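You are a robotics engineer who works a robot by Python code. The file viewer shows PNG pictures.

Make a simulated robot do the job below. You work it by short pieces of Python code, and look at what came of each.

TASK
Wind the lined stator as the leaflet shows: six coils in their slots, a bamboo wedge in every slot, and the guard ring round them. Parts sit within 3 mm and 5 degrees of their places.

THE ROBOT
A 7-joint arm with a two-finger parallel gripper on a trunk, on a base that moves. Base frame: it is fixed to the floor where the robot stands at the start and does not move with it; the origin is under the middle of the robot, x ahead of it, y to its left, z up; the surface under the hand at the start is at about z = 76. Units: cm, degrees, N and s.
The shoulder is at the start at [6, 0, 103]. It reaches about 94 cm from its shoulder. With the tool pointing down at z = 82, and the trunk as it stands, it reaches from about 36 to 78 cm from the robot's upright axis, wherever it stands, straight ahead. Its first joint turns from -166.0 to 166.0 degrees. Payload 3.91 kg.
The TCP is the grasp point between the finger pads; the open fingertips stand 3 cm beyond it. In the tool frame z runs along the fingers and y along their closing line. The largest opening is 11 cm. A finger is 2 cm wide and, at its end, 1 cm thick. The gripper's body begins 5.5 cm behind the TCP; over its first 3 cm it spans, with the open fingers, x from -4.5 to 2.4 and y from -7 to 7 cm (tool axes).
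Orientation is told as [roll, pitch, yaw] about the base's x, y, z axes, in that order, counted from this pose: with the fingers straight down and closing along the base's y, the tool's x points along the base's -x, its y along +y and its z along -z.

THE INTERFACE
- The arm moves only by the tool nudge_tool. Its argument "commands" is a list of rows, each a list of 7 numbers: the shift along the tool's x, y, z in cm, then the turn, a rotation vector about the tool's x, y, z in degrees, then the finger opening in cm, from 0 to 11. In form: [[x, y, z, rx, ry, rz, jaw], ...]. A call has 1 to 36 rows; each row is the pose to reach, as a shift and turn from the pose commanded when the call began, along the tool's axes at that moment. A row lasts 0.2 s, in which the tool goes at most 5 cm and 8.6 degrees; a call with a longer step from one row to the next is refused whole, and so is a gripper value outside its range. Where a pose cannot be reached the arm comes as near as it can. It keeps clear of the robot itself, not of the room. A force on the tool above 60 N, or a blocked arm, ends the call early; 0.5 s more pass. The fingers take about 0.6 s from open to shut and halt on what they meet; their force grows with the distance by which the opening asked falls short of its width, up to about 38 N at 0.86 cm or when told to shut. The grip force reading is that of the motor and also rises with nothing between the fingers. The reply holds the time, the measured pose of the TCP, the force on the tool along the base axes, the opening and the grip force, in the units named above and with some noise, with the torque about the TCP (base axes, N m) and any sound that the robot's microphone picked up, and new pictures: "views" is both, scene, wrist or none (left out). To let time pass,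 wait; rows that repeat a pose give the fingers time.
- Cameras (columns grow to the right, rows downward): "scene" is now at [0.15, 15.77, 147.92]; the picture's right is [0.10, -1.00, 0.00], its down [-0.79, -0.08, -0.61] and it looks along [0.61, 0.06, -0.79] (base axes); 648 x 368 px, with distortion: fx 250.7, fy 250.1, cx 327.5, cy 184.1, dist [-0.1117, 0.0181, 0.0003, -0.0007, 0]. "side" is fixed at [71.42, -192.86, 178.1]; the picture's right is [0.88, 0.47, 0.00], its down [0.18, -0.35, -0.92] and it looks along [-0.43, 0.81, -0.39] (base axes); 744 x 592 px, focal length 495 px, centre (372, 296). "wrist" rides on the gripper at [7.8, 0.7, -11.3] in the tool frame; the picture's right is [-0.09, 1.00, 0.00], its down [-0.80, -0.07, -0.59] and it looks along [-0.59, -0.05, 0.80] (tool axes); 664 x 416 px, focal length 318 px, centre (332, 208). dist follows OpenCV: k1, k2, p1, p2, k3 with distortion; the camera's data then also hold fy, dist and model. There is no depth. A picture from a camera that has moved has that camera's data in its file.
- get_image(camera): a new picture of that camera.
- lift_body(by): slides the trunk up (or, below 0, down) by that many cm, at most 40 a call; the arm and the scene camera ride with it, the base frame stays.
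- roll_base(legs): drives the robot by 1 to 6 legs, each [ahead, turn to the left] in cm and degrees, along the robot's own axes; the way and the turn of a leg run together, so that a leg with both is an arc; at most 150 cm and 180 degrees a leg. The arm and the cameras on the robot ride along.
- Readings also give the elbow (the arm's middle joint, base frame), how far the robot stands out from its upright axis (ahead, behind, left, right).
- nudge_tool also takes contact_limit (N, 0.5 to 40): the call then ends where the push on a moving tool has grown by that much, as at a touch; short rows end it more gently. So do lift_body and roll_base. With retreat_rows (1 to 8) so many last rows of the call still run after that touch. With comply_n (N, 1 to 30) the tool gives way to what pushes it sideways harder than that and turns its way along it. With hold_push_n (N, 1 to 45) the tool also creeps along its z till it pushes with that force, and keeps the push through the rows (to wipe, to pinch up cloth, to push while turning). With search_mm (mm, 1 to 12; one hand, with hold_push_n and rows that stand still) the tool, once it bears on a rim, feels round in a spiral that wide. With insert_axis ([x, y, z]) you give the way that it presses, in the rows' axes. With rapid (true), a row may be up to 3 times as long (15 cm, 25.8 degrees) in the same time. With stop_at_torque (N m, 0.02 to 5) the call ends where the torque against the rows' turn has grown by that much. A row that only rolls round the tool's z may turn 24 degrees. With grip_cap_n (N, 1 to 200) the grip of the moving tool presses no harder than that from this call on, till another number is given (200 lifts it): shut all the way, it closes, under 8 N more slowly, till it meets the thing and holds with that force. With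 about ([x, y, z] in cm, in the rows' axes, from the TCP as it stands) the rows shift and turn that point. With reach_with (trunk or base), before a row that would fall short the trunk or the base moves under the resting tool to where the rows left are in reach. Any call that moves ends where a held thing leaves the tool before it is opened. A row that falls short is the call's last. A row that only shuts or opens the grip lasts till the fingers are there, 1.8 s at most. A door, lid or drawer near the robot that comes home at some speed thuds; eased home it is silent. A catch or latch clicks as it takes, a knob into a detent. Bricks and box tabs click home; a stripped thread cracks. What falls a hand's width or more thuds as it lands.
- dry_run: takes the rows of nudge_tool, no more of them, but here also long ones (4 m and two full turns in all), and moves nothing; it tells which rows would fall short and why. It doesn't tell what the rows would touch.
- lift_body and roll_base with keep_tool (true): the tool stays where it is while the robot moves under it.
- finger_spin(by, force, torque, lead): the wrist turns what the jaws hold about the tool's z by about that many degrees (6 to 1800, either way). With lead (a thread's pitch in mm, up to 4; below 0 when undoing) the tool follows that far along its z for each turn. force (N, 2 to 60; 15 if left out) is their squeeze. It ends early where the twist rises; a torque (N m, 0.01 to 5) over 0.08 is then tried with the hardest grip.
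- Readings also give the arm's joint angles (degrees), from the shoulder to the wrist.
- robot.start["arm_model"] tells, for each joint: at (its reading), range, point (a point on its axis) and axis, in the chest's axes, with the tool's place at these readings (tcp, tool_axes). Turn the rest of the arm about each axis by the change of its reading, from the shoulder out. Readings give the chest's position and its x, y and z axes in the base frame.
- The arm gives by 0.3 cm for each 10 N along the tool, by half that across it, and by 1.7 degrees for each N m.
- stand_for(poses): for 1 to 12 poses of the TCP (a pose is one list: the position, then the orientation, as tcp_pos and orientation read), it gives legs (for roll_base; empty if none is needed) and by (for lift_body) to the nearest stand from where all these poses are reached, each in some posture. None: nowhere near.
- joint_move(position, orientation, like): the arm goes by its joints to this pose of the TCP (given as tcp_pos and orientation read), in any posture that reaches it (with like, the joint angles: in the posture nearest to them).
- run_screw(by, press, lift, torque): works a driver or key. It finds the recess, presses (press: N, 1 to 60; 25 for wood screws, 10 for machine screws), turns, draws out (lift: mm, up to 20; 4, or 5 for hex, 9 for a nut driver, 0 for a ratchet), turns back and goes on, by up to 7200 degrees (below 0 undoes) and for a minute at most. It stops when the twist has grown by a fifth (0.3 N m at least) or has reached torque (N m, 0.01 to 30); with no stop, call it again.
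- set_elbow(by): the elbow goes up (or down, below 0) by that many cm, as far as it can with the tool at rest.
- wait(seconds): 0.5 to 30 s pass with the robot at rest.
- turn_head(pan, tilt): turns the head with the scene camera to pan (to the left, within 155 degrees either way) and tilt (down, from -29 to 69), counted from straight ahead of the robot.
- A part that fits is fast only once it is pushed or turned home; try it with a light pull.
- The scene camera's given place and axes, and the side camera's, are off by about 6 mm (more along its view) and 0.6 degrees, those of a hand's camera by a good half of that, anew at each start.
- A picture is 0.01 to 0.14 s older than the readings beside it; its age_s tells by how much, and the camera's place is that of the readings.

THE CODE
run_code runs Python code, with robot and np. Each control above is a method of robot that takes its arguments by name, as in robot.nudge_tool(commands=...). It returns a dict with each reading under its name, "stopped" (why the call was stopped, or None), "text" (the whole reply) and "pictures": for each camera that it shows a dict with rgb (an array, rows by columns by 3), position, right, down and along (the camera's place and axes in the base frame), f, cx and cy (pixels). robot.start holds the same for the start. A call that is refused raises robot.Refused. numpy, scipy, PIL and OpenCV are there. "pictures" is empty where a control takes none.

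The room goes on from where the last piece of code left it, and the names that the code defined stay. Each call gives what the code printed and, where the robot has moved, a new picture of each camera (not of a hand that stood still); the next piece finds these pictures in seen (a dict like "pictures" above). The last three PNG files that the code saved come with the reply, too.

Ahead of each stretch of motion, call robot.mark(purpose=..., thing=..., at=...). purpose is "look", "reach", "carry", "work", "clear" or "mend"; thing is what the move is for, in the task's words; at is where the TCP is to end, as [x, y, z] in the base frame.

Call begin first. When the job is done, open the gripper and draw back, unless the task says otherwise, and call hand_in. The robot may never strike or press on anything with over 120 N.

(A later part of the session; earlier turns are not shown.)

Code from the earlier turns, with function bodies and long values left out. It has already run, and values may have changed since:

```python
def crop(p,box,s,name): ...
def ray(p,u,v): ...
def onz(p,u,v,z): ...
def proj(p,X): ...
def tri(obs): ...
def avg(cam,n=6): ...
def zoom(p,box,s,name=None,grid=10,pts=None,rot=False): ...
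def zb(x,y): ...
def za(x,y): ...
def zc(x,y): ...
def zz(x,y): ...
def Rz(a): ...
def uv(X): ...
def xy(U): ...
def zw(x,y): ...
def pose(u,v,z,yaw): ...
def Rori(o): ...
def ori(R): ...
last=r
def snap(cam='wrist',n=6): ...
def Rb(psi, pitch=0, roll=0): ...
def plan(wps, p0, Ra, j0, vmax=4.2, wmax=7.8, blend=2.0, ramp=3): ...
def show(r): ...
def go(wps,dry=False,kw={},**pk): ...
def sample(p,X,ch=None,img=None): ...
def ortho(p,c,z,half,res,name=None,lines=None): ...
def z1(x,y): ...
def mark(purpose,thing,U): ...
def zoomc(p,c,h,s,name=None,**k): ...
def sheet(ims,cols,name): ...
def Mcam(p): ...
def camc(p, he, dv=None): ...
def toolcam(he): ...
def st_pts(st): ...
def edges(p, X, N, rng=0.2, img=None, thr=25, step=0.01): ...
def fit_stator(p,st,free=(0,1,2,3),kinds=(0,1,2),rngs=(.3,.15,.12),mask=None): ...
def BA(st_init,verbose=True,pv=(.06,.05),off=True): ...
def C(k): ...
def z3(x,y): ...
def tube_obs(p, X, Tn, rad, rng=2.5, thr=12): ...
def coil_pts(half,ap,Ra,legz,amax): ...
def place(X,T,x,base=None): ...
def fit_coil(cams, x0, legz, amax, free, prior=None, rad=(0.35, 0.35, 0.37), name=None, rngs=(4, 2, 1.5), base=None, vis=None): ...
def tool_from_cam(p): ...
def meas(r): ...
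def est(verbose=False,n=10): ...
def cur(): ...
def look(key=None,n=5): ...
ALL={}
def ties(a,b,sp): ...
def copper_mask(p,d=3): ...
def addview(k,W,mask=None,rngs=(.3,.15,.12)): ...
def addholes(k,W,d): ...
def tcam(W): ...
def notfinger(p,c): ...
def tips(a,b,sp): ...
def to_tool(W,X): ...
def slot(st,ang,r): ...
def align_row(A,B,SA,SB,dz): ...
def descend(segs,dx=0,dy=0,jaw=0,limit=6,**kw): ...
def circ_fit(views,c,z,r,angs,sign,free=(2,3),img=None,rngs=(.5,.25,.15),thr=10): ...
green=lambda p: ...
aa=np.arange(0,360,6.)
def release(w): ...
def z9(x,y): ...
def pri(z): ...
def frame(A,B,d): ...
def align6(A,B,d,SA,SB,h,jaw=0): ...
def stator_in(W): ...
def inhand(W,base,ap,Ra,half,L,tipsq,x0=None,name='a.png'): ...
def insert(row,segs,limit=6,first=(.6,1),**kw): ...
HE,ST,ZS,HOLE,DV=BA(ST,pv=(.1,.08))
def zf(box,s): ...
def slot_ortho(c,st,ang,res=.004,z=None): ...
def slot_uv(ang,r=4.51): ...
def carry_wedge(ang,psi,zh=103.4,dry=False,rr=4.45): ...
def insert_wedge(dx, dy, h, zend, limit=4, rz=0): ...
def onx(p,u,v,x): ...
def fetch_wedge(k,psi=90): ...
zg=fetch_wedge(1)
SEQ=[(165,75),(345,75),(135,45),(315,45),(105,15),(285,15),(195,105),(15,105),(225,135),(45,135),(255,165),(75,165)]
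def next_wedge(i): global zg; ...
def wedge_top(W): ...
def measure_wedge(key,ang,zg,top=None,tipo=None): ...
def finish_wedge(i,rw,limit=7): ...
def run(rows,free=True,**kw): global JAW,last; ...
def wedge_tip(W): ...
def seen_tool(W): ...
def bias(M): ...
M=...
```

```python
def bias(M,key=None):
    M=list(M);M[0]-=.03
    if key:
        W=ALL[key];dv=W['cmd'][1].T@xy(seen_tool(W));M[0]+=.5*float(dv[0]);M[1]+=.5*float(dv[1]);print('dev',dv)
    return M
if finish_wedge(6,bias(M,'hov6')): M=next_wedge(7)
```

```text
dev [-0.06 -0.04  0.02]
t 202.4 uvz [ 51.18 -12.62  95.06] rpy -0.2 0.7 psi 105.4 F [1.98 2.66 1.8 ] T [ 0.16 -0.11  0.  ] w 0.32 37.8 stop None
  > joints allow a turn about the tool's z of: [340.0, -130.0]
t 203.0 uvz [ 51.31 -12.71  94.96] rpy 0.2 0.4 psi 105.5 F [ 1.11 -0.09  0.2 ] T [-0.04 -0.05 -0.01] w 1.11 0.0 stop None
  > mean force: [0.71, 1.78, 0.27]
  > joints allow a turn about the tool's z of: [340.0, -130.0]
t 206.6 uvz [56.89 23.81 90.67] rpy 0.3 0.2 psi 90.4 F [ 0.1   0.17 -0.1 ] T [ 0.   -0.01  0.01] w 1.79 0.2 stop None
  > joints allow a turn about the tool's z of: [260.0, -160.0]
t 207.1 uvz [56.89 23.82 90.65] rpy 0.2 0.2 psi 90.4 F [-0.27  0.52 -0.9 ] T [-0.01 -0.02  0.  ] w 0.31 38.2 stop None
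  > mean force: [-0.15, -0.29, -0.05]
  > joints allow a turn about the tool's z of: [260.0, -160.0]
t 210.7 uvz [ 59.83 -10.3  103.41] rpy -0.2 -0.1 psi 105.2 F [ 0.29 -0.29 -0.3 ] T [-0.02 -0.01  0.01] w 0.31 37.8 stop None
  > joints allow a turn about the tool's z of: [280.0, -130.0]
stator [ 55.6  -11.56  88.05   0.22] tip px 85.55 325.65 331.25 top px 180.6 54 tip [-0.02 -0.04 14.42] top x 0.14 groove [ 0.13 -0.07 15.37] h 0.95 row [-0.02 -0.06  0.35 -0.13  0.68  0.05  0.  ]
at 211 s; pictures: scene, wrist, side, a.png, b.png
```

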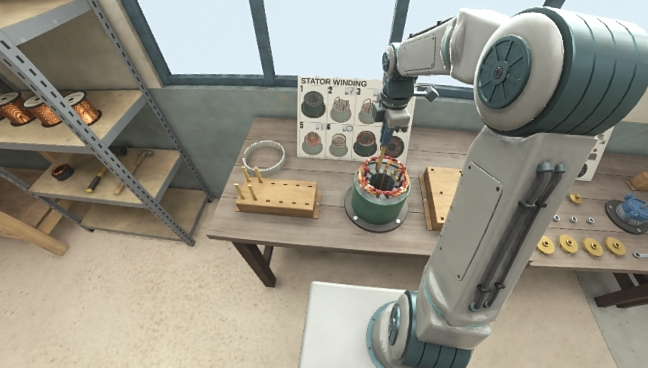

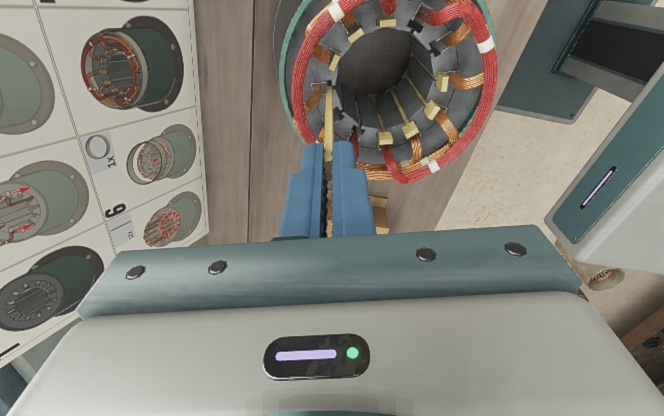

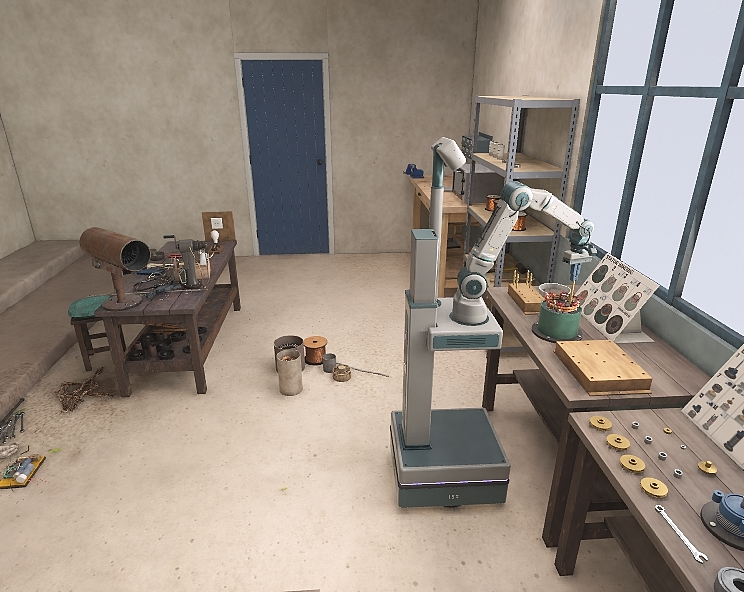

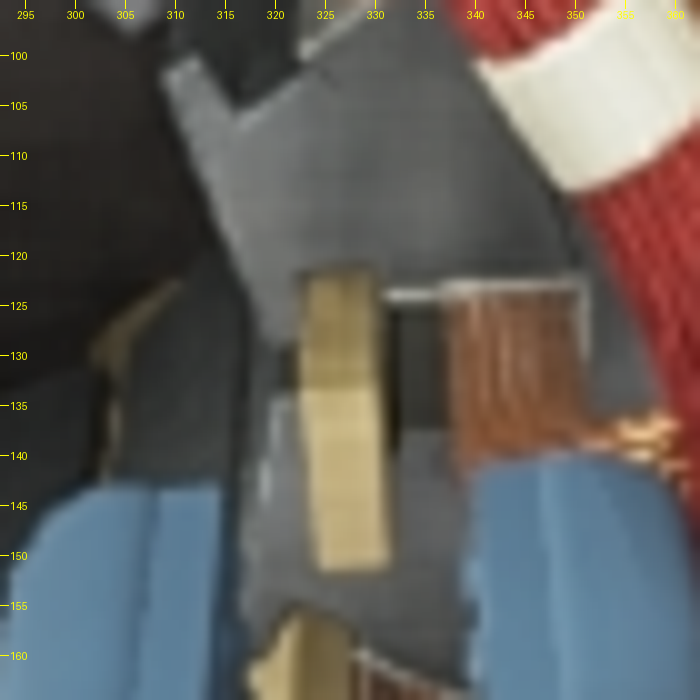

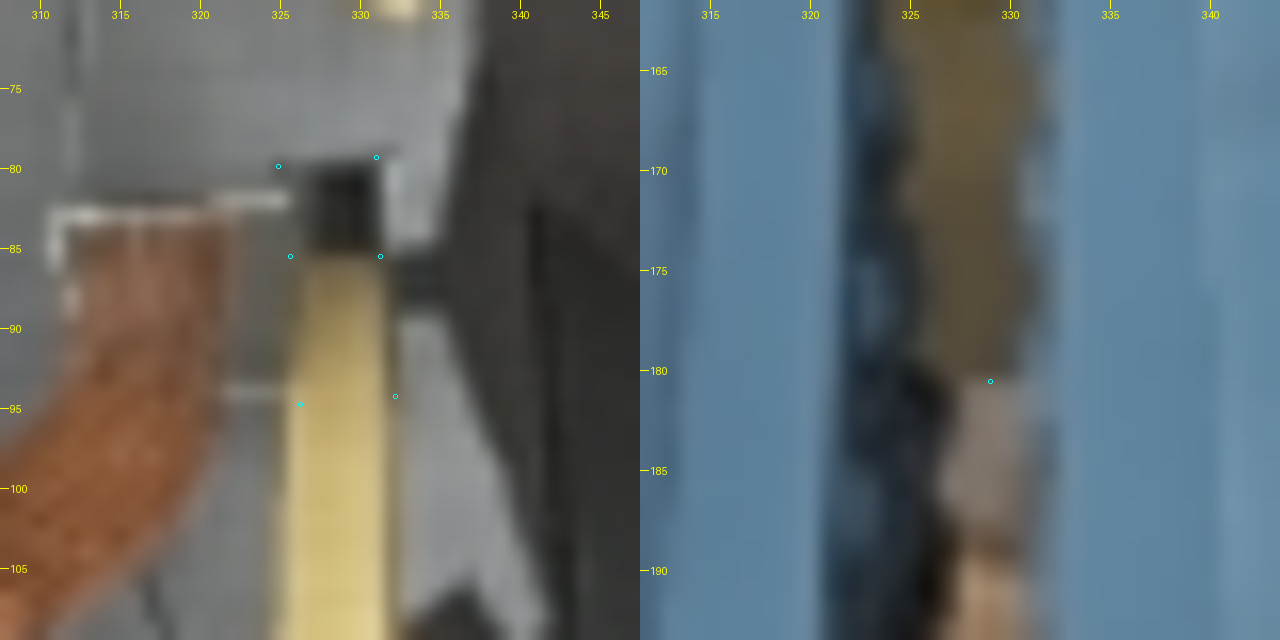

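```python
import inspect
def measure_wedge(key,ang,zg,top=None,tipo=None):
    W=look(key);s=stator_in(W);TC=toolcam(HE);row,cl,cr=wedge_tip(W) if tipo is None else tipo;zt=zg-76.5
    tip=onz(TC,(cl+cr)/2+.15,row,zt)-[.55,0,0];tr,tg_=wedge_top(W) if top is None else (top,99)
    tp=onz(TC,329,tr,zg-88.85)+[.55,0,0];d=np.array([np.clip(tip[0]-tp[0],-.2,.2),-.01,12.4])
    a=np.radians(ang+s[3]);er=xy([np.cos(a),np.sin(a),0]);et=xy([-np.sin(a),np.cos(a),0]);g0=slot(s,ang,4.51)
    S2=to_tool(W,[g0+et*.55,g0-et*.55]);S2=S2[np.argsort(-S2[:,0])];G=S2.mean(0);h=G[2]-tip[2]
    rw=align6(tip+[.55,0,0],tip-[.55,0,0],d,S2[0],S2[1],.9)
    dv=W['cmd'][1].T@xy(seen_tool(W));rw[0]+=.5*float(dv[0])-.01;rw[1]+=.5*float(dv[1])
    print('stator',s[:4],'tip px',round(row,2),'top px',round(tr,1),round(tg_),'tip',tip,'top x',round(tp[0],2),'groove',G,'h',round(h,2),'dev',dv,'row',np.round(rw,2))
    pts=np.r_[proj(camc(W,HE),[g0+er*i*.25+et*j*.6 for i in (-1,1) for j in (-1,1)]),[[cl,row],[cr,row]]]
    sheet([zoomc(W,(328,90),20,16,grid=5,pts=pts),zoomc(W,(328,178),16,20,grid=5,pts=[(329,tr)])],2,'b.png')
    return rw
M=measure_wedge('hov7',15,zg)
if finish_wedge(7,M): M=next_wedge(8)
```

```text
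stator [ 55.6  -11.56  88.05   0.21] tip px 85.55 top px 180.6 54 tip [ 0.07 -0.02 14.12] top x 0.14 groove [ 0.14 -0.07 15.37] h 1.25 dev [-0.12  0.01  0.15] row [-0.08 -0.06  0.35 -0.09  0.31  0.06  0.  ]
t 215.3 uvz [ 59.91 -10.2   94.98] rpy -0.2 0.1 psi 105.2 F [0.13 1.56 0.6 ] T [0.09 0.07 0.  ] w 0.31 38.1 stop None
  > joints allow a turn about the tool's z of: [320.0, -130.0]
t 216.0 uvz [ 59.95 -10.33  94.93] rpy -0.2 0.1 psi 105.2 F [0.86 0.06 0.3 ] T [-0.02 -0.03 -0.03] w 1.09 0.0 stop None
  > mean force: [-0.53, 0.33, 0.15]
  > joints allow a turn about the tool's z of: [320.0, -130.0]
t 219.5 uvz [50.11 27.91 90.52] rpy 0.0 0.0 psi 90.3 F [-0.24 -0.2  -0.1 ] T [-0.01  0.03  0.  ] w 1.78 0.1 stop None
  > joints allow a turn about the tool's z of: [250.0, -170.0]
t 220.1 uvz [50.08 27.9  90.51] rpy 0.1 0.0 psi 90.3 F [-1.43 -0.42  0.6 ] T [-0.01  0.06  0.  ] w 0.31 38.2 stop None
  > mean force: [-0.77, -0.29, 0.06]
  > joints allow a turn about the tool's z of: [250.0, -170.0]
t 224.1 uvz [ 52.42 -14.7  103.4 ] rpy 0.0 -0.1 psi 135.2 F [-0.39  0.12 -0.4 ] T [-0.01  0.03 -0.02] w 0.31 38.1 stop None
  > joints allow a turn about the tool's z of: [310.0, -40.0]
stator [ 55.43 -11.71  87.94   0.  ] tip px 87.55 top px 183.8 69 tip [-0.06 -0.03 14.02] top x 0.01 groove [ 0.   -0.03 15.53] h 1.51 dev [-0.01  0.04 -0.03] row [-0.03  0.02  0.61 -0.05  0.3   0.11  0.  ]
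at 224 s; pictures: scene, wrist, side, a.png, b.png
```

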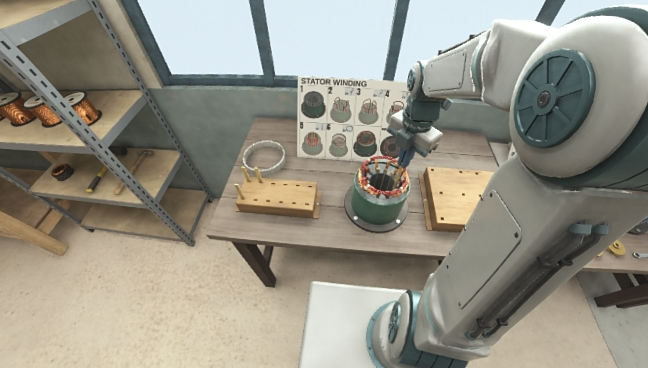

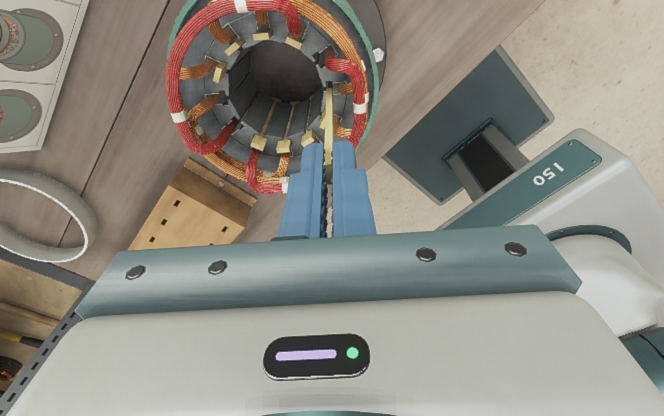

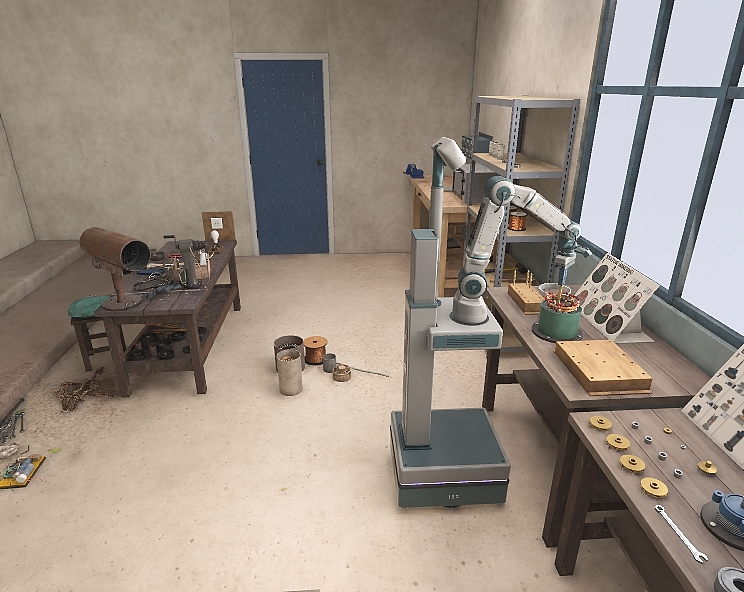

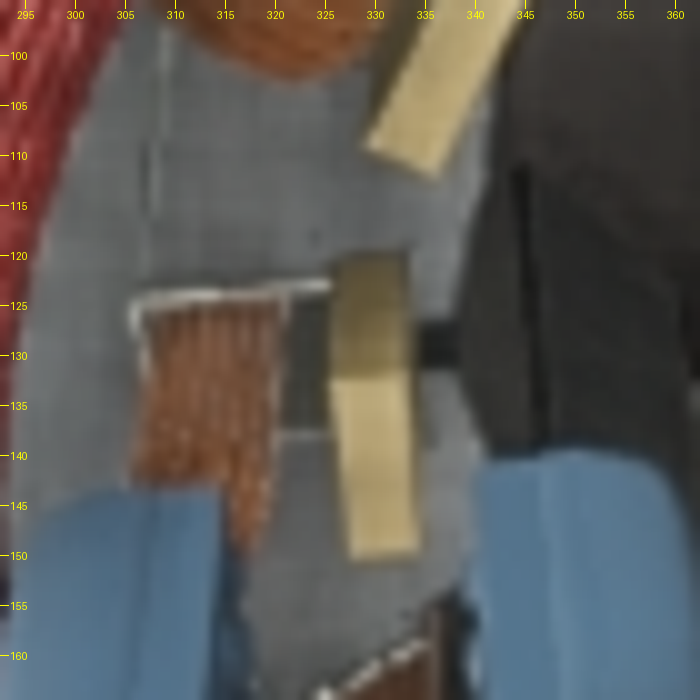

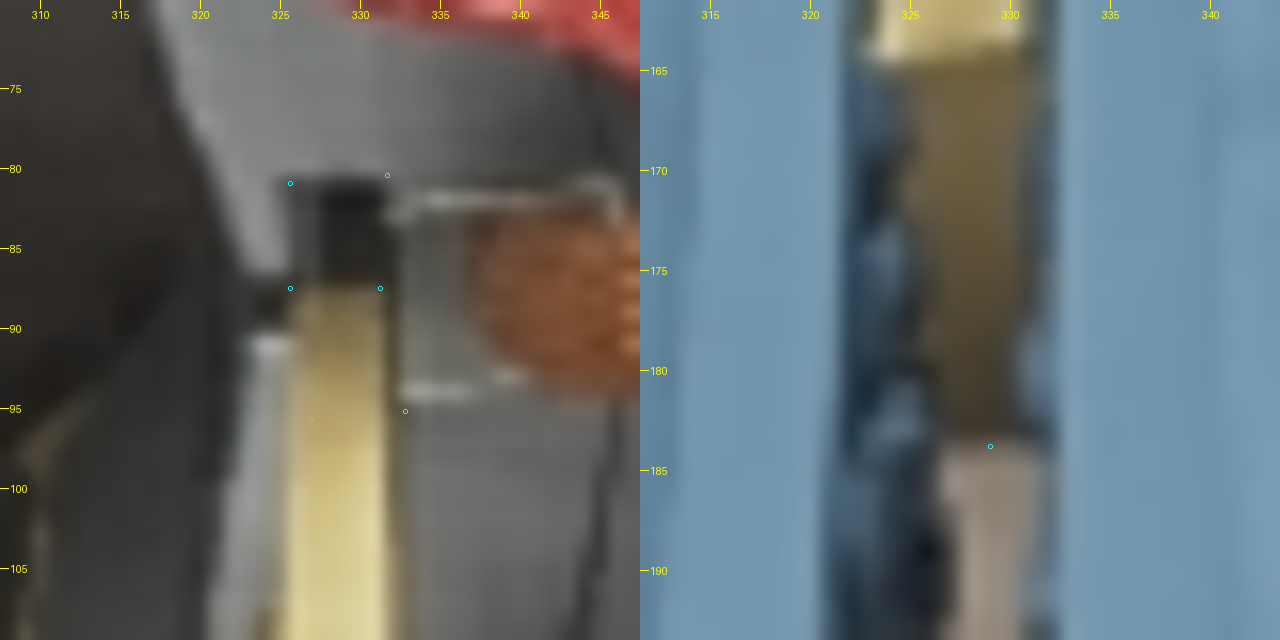

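```python
if finish_wedge(8,M): M=next_wedge(9)
print(last['joint angles'])
```

```text
t 228.7 uvz [ 52.37 -14.68  94.93] rpy 0.1 0.2 psi 135.1 F [-0.05  0.5  -0.6 ] T [ 0.05 -0.04  0.01] w 0.31 37.6 stop None
  > joints allow a turn about the tool's z of: [360.0, -100.0]
t 229.3 uvz [ 52.25 -14.7   95.04] rpy 0.0 0.2 psi 135.1 F [ 0.6   0.22 -0.1 ] T [0.04 0.   0.01] w 1.1 0.1 stop None
  > mean force: [0.08, 0.66, -0.36]
  > joints allow a turn about the tool's z of: [360.0, -100.0]
t 233.2 uvz [57.05 28.05 90.51] rpy -0.2 0.1 psi 90.1 F [ 0.85 -0.52 -0.3 ] T [ 0.    0.02 -0.01] w 1.79 0.1 stop None
  > joints allow a turn about the tool's z of: [250.0, -160.0]
t 233.7 uvz [57.09 28.06 90.54] rpy 0.0 0.2 psi 90.1 F [-1.21  0.51 -0.3 ] T [-0.01  0.14  0.  ] w 0.31 38.4 stop None
  > mean force: [-0.46, -0.47, -0.23]
  > joints allow a turn about the tool's z of: [250.0, -160.0]
t 237.3 uvz [ 58.96  -8.42 103.42] rpy -0.3 0.1 psi 135.1 F [-0.22  0.02  0.5 ] T [-0.    0.01  0.01] w 0.31 37.9 stop None
  > joints allow a turn about the tool's z of: [350.0, -50.0]
stator [ 55.6  -11.61  87.99   0.19] tip px 84.4 top px 180.6 76 tip [ 0.18 -0.01 14.03] top x 0.19 groove [-0.09  0.06 15.36] h 1.33 dev [ 0.04 -0.11  0.14] row [-0.27  0.01  0.43 -0.07  0.06 -0.05  0.  ]
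[-0.5, 15.5, 11.2, 106.0, -3.3, 58.7, -122.6]
at 237 s; pictures: scene, wrist, side, a.png, b.png
```

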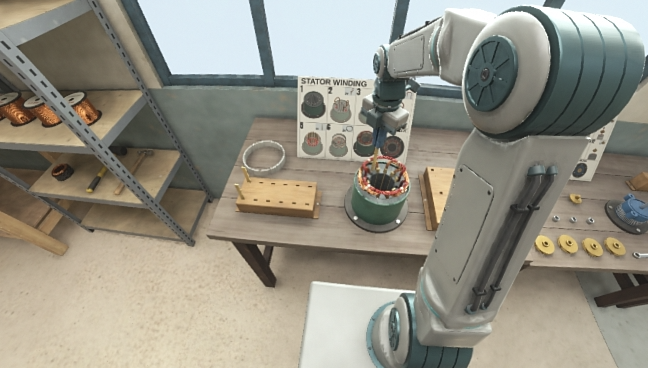

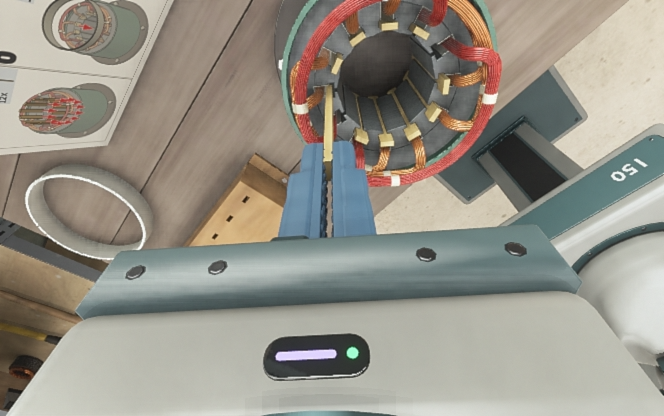

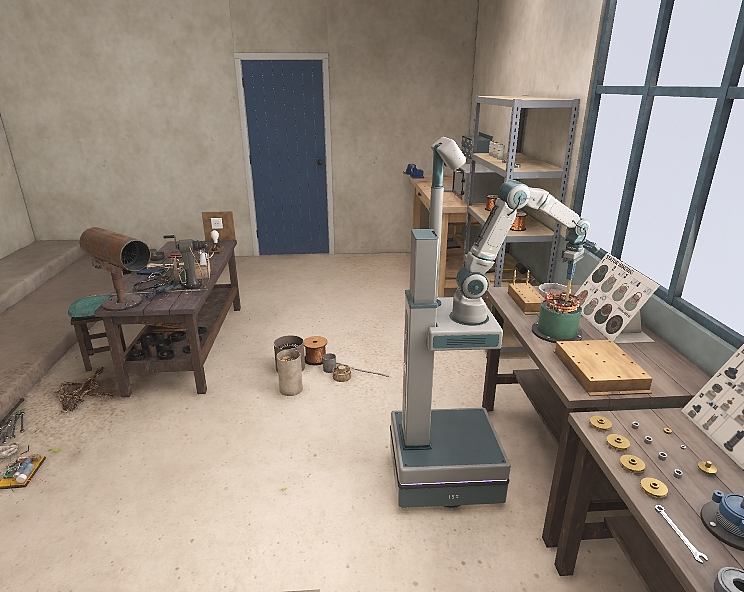

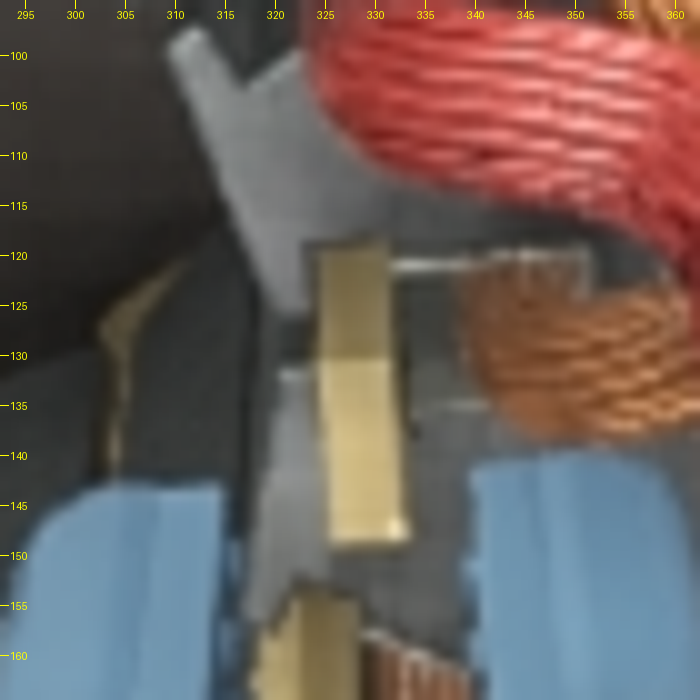

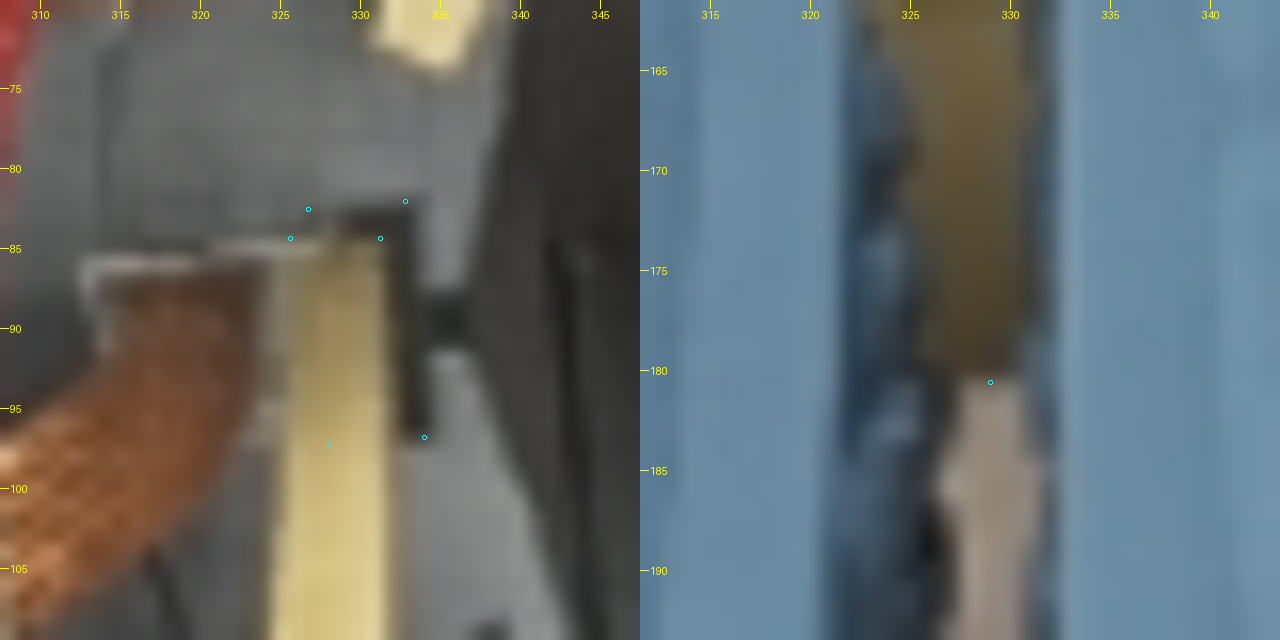

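```python
M[1]+=.04
if finish_wedge(9,M):
    zg=fetch_wedge(10)
    carry_wedge(*SEQ[10],dry=True)
```

```text
t 242.0 uvz [58.75 -8.14 94.94] rpy -0.3 0.0 psi 135.0 F [-0.02 -0.81  0.6 ] T [0.02 0.01 0.03] w 0.31 37.8 stop None
  > joints allow a turn about the tool's z of: [350.0, -100.0]
t 242.6 uvz [58.8  -8.12 94.89] rpy 0.1 -0.2 psi 135.5 F [-0.53  0.09 -0.8 ] T [ 0.02 -0.    0.01] w 1.09 0.1 stop None
  > mean force: [-0.14, -0.37, -0.04]
  > joints allow a turn about the tool's z of: [350.0, -100.0]
t 246.3 uvz [49.98 32.42 90.59] rpy 0.3 0.0 psi 90.1 F [0.05 0.09 0.7 ] T [-0.    0.01  0.01] w 1.79 0.0 stop None
  > joints allow a turn about the tool's z of: [240.0, -170.0]
t 246.9 uvz [49.96 32.4  90.63] rpy 0.3 0.0 psi 90.1 F [ 0.18 -1.05 -0.5 ] T [-0.03  0.01 -0.04] w 0.29 38.0 stop None
  > mean force: [0.2, 0.27, 0.12]
  > joints allow a turn about the tool's z of: [240.0, -170.0]
19 every row is in reach
at 247 s; pictures: scene, wrist, side, a.png
```

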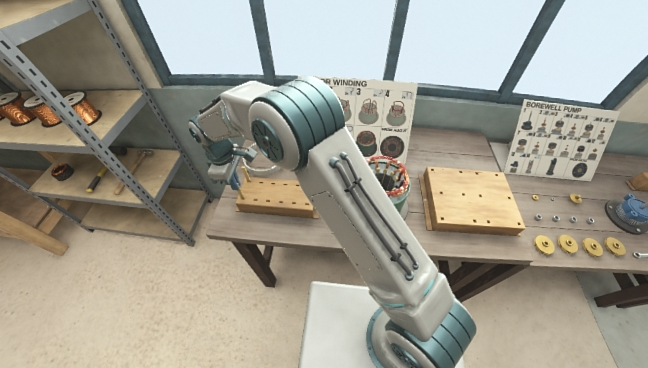

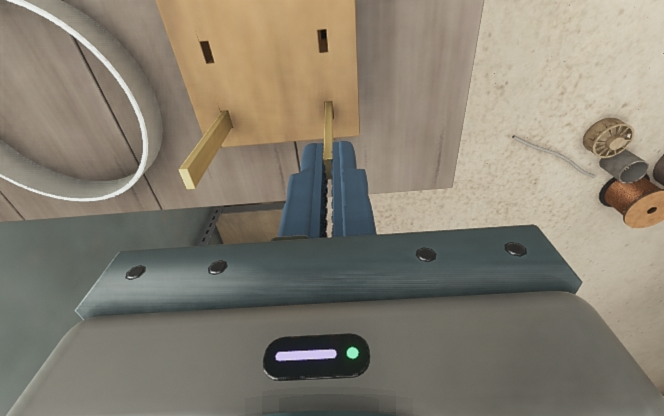

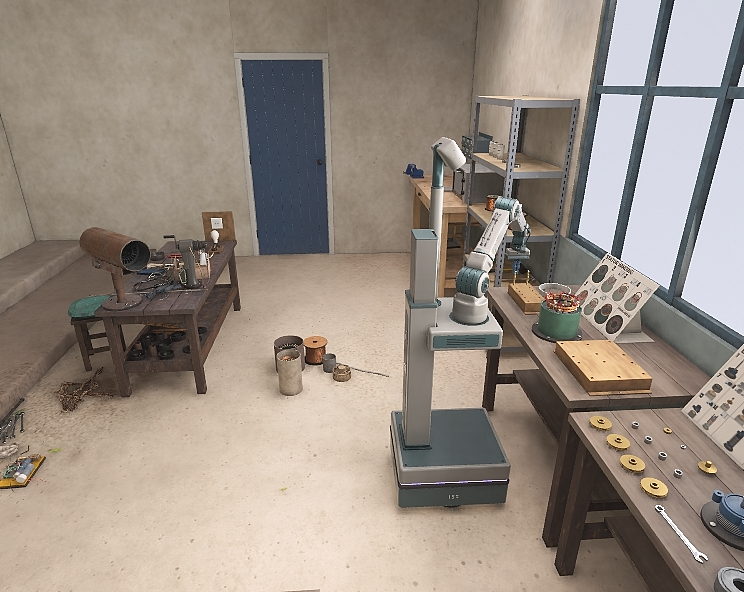

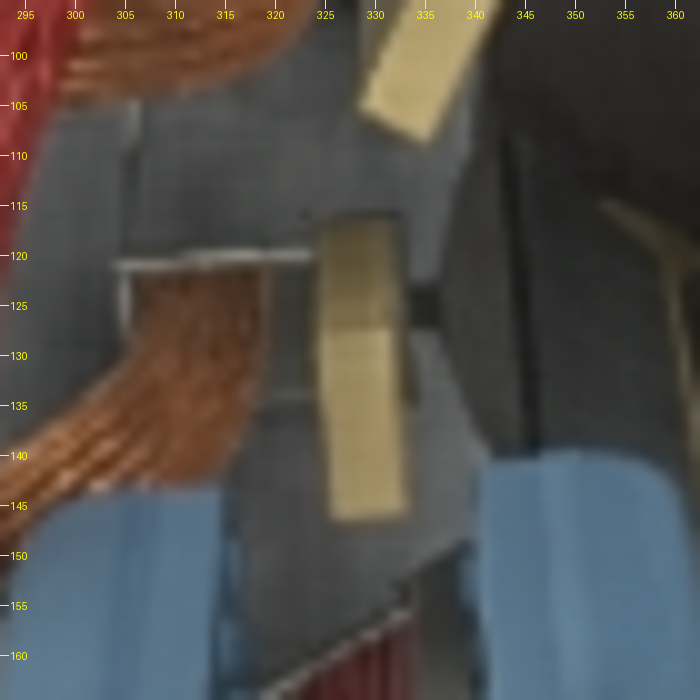

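```python
look('ringA')
carry_wedge(*SEQ[10]);M=measure_wedge('hov10',255,zg);print(last['joint angles'])
```

```text
t 251.1 uvz [ 54.49 -15.8  103.42] rpy 0.0 0.0 psi 165.3 F [ 0.6  -0.36 -0.3 ] T [-0.02  0.01  0.  ] w 0.29 38.3 stop None
  > joints allow a turn about the tool's z of: [340.0, -10.0]
stator [ 55.61 -11.61  87.97   0.34] tip px 83.25 top px 178.6 114 tip [ 0.24 -0.01 14.11] top x 0.25 groove [ 0.04 -0.06 15.46] h 1.35 dev [-0.05  0.11  0.04] row [-0.25 -0.    0.45 -0.04  0.04  0.01  0.  ]
[3.7, 8.2, 4.7, 115.3, -1.0, 56.5, -164.4]
at 251 s; pictures: scene, wrist, side, b.png
```

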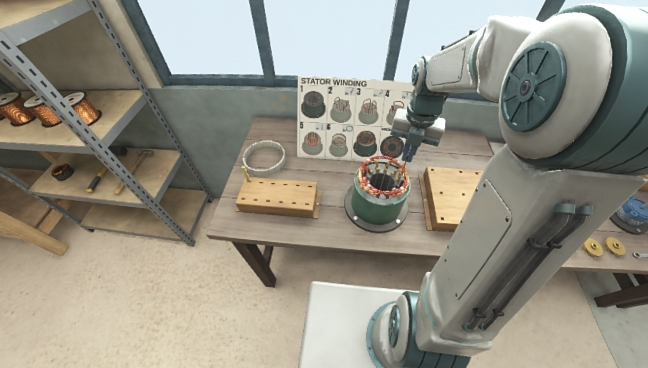

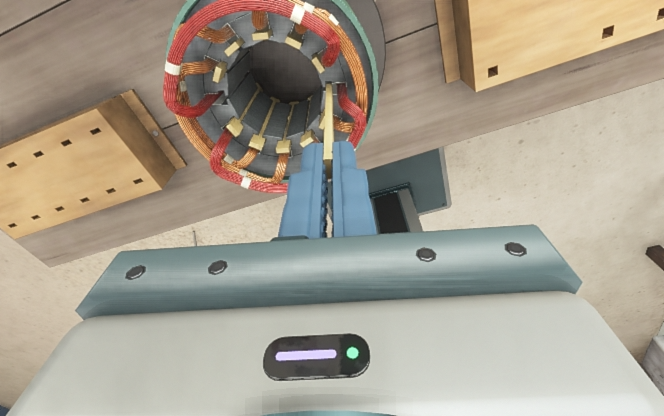

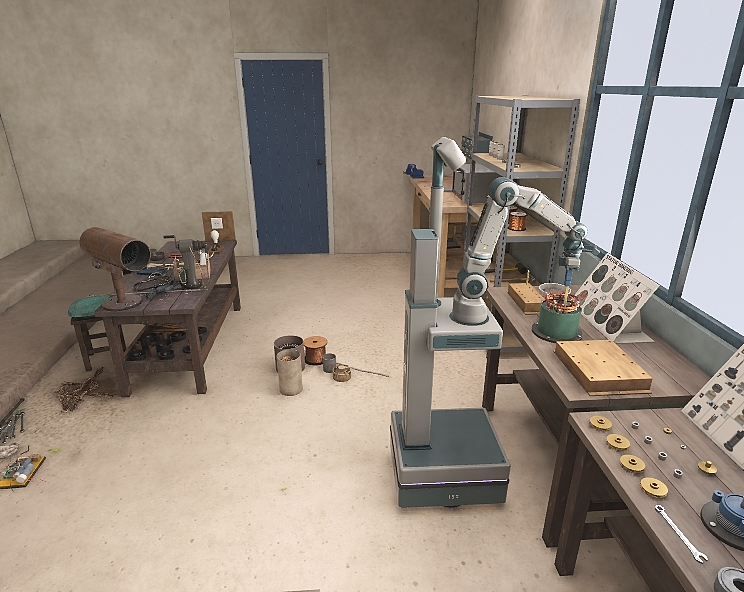

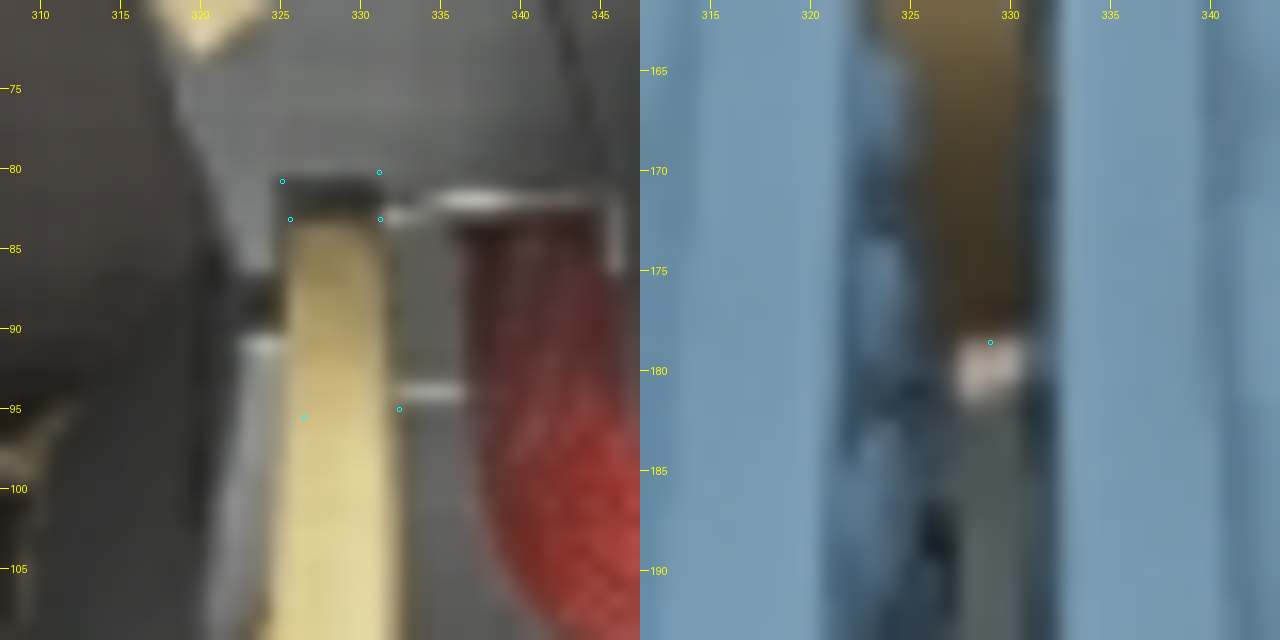

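```python
M[1]-=.02
if finish_wedge(10,M):
    zg=fetch_wedge(11);look('ringB')
    carry_wedge(*SEQ[11]);M=measure_wedge('hov11',75,zg)
```

```text
t 255.4 uvz [ 54.15 -15.75  95.79] rpy 0.1 0.0 psi 165.3 F [ 0.01 -0.36 -0.7 ] T [-0.03  0.02  0.01] w 0.29 38.1 stop None
  > joints allow a turn about the tool's z of: [360.0, -10.0]
t 256.0 uvz [ 54.16 -15.73  95.78] rpy 0.1 0.0 psi 165.3 F [0.07 0.31 0.3 ] T [-0.02  0.01  0.  ] w 1.09 0.0 stop None
  > mean force: [-0.15, -0.47, -0.23]
  > joints allow a turn about the tool's z of: [360.0, -10.0]
t 259.9 uvz [56.9  32.16 90.65] rpy 0.0 -0.1 psi 90.5 F [ 0.53 -0.09  0.5 ] T [ 0.03 -0.01  0.  ] w 1.82 0.0 stop None
  > joints allow a turn about the tool's z of: [240.0, -150.0]
t 260.4 uvz [56.92 32.19 90.63] rpy 0.0 0.0 psi 90.0 F [-0.41 -0.1   0.2 ] T [ 0.02  0.05 -0.01] w 0.31 37.9 stop None
  > mean force: [-0.21, -0.3, -0.02]
  > joints allow a turn about the tool's z of: [240.0, -150.0]
t 264.1 uvz [ 56.79  -7.24 103.49] rpy 0.5 0.0 psi 165.4 F [-0.25  0.74 -0.5 ] T [-0.02 -0.01  0.  ] w 0.31 37.8 stop None
  > joints allow a turn about the tool's z of: [360.0, -20.0]
stator [ 55.64 -11.55  88.01   0.3 ] tip px 85.4 top px 181.4 120 tip [ 0.08 -0.02 14.1 ] top x 0.1 groove [ 0.05 -0.18 15.38] h 1.28 dev [-0.05  0.12  0.1 ] row [-0.09 -0.1   0.38  0.01  0.07  0.13  0.  ]
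at 264 s; pictures: scene, wrist, side, a.png, b.png
```

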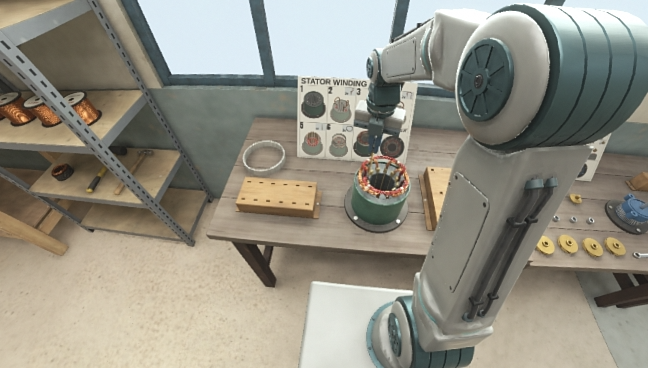

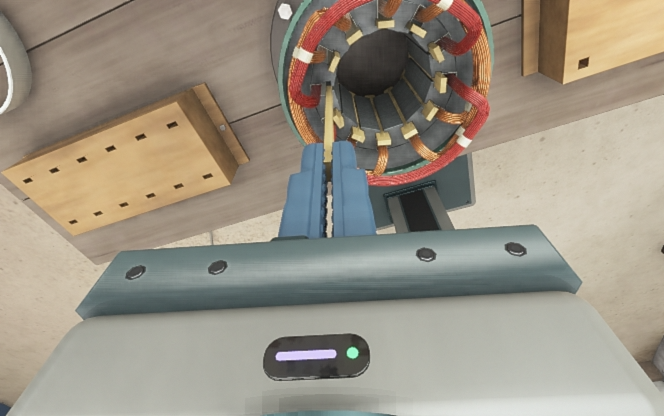

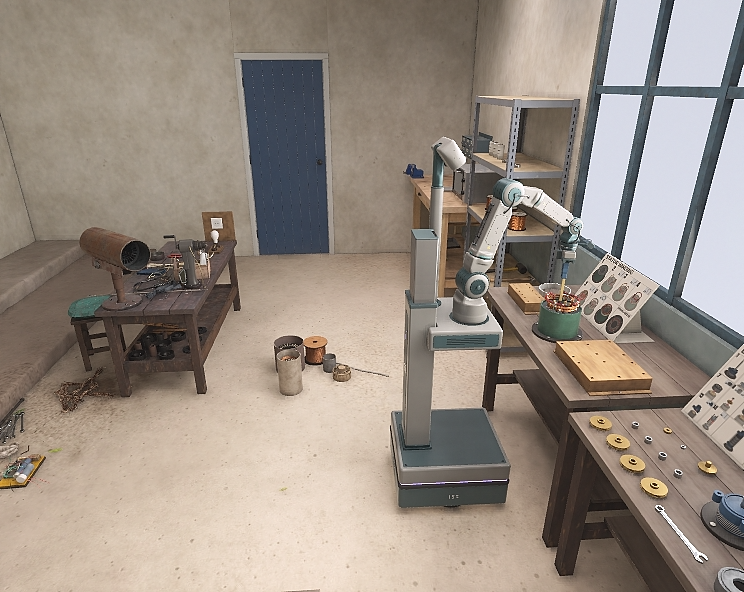

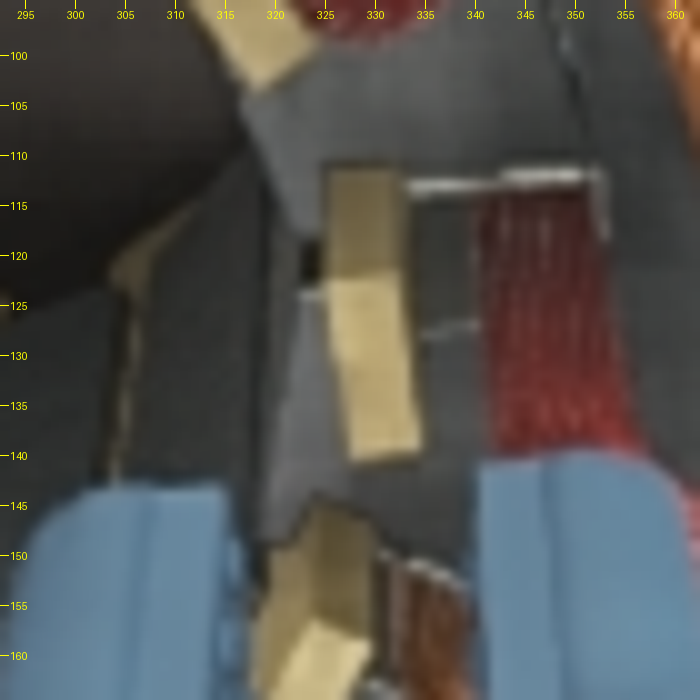

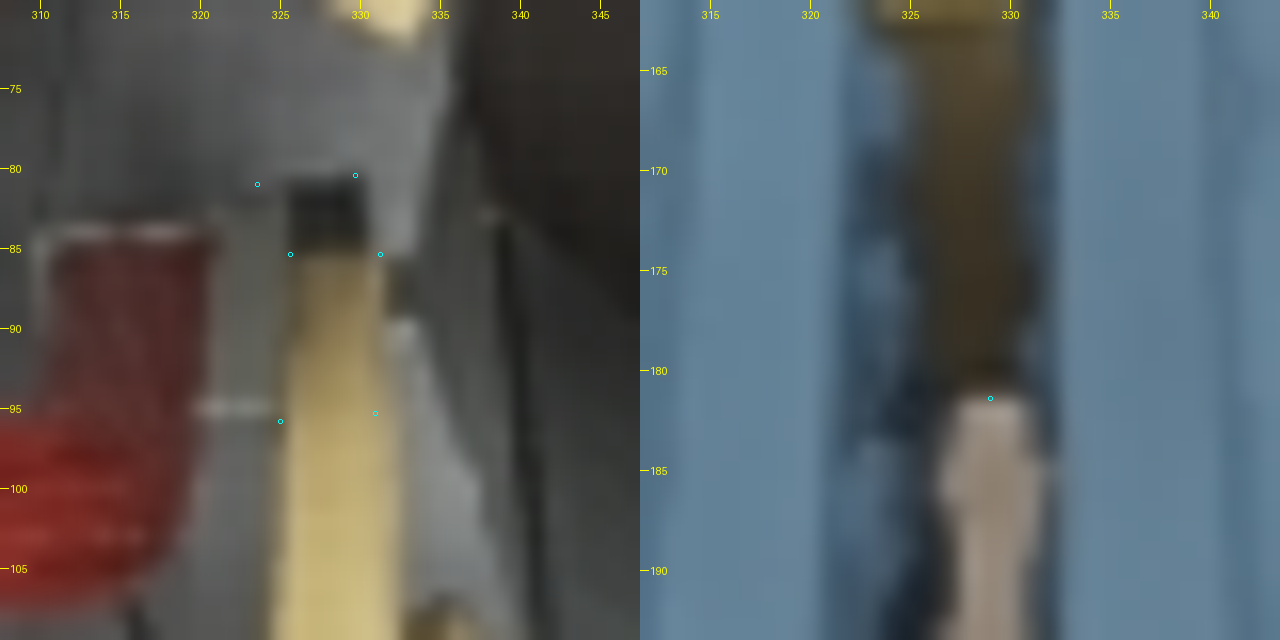

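```python
M[1]+=.02
ok=finish_wedge(11,M)
RV=[C(1),C(6),camc(ALL['ringA'],HE),camc(ALL['ringB'],HE),camc(ALL['hov9'],HE),C(16)]
lum=lambda p:p['rgb'].astype(float).mean(2)
ro=circ_fit(RV,(71.8,31.1),79.2,7.9,[aa]*6,-1,free=(0,1,2,3),img=lum,rngs=(.5,.3,.15),thr=40)
ri=circ_fit(RV,ro[:2],ro[2],ro[3]-.35,[aa]*6,1,free=(0,1,2,3),img=lum,rngs=(.3,.15),thr=40)
circ=lambda c,r:[(c[0]+r*np.cos(a),c[1]+r*np.sin(a)) for a in np.linspace(0,6.29,100)]
sheet([ortho(c,ro[:2],ro[2],9.5,0.028,lines=[circ(ro,ro[3]),circ(ri,ri[3])]) for c in (RV[2],RV[3])],2,'b.png')
sheet([ortho(c,ro[:2],76,9.5,0.028,lines=[circ(ro,ro[3]),circ(ri,ri[3])]) for c in (RV[2],RV[3])],2,'c.png')
```

```text
t 268.4 uvz [56.76 -6.91 95.83] rpy 0.2 0.1 psi 165.2 F [-2.12 -1.75  1.4 ] T [-0.18  0.18 -0.01] w 0.31 38.1 stop None
  > joints allow a turn about the tool's z of: [360.0, -80.0]
t 269.4 uvz [56.76 -6.95 95.85] rpy 0.1 0.1 psi 165.2 F [-0.94  0.57  0.1 ] T [ 0.02 -0.04  0.02] w 1.1 0.0 stop None
  > mean force: [-0.22, -0.58, 0.45]
  > joints allow a turn about the tool's z of: [360.0, -80.0]
[71.94 31.3  78.76  7.99] 246 0.28
[71.91 31.27 78.86  7.59] 256 0.26
at 269 s; pictures: scene, wrist, side, a.png, b.png, c.png
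```

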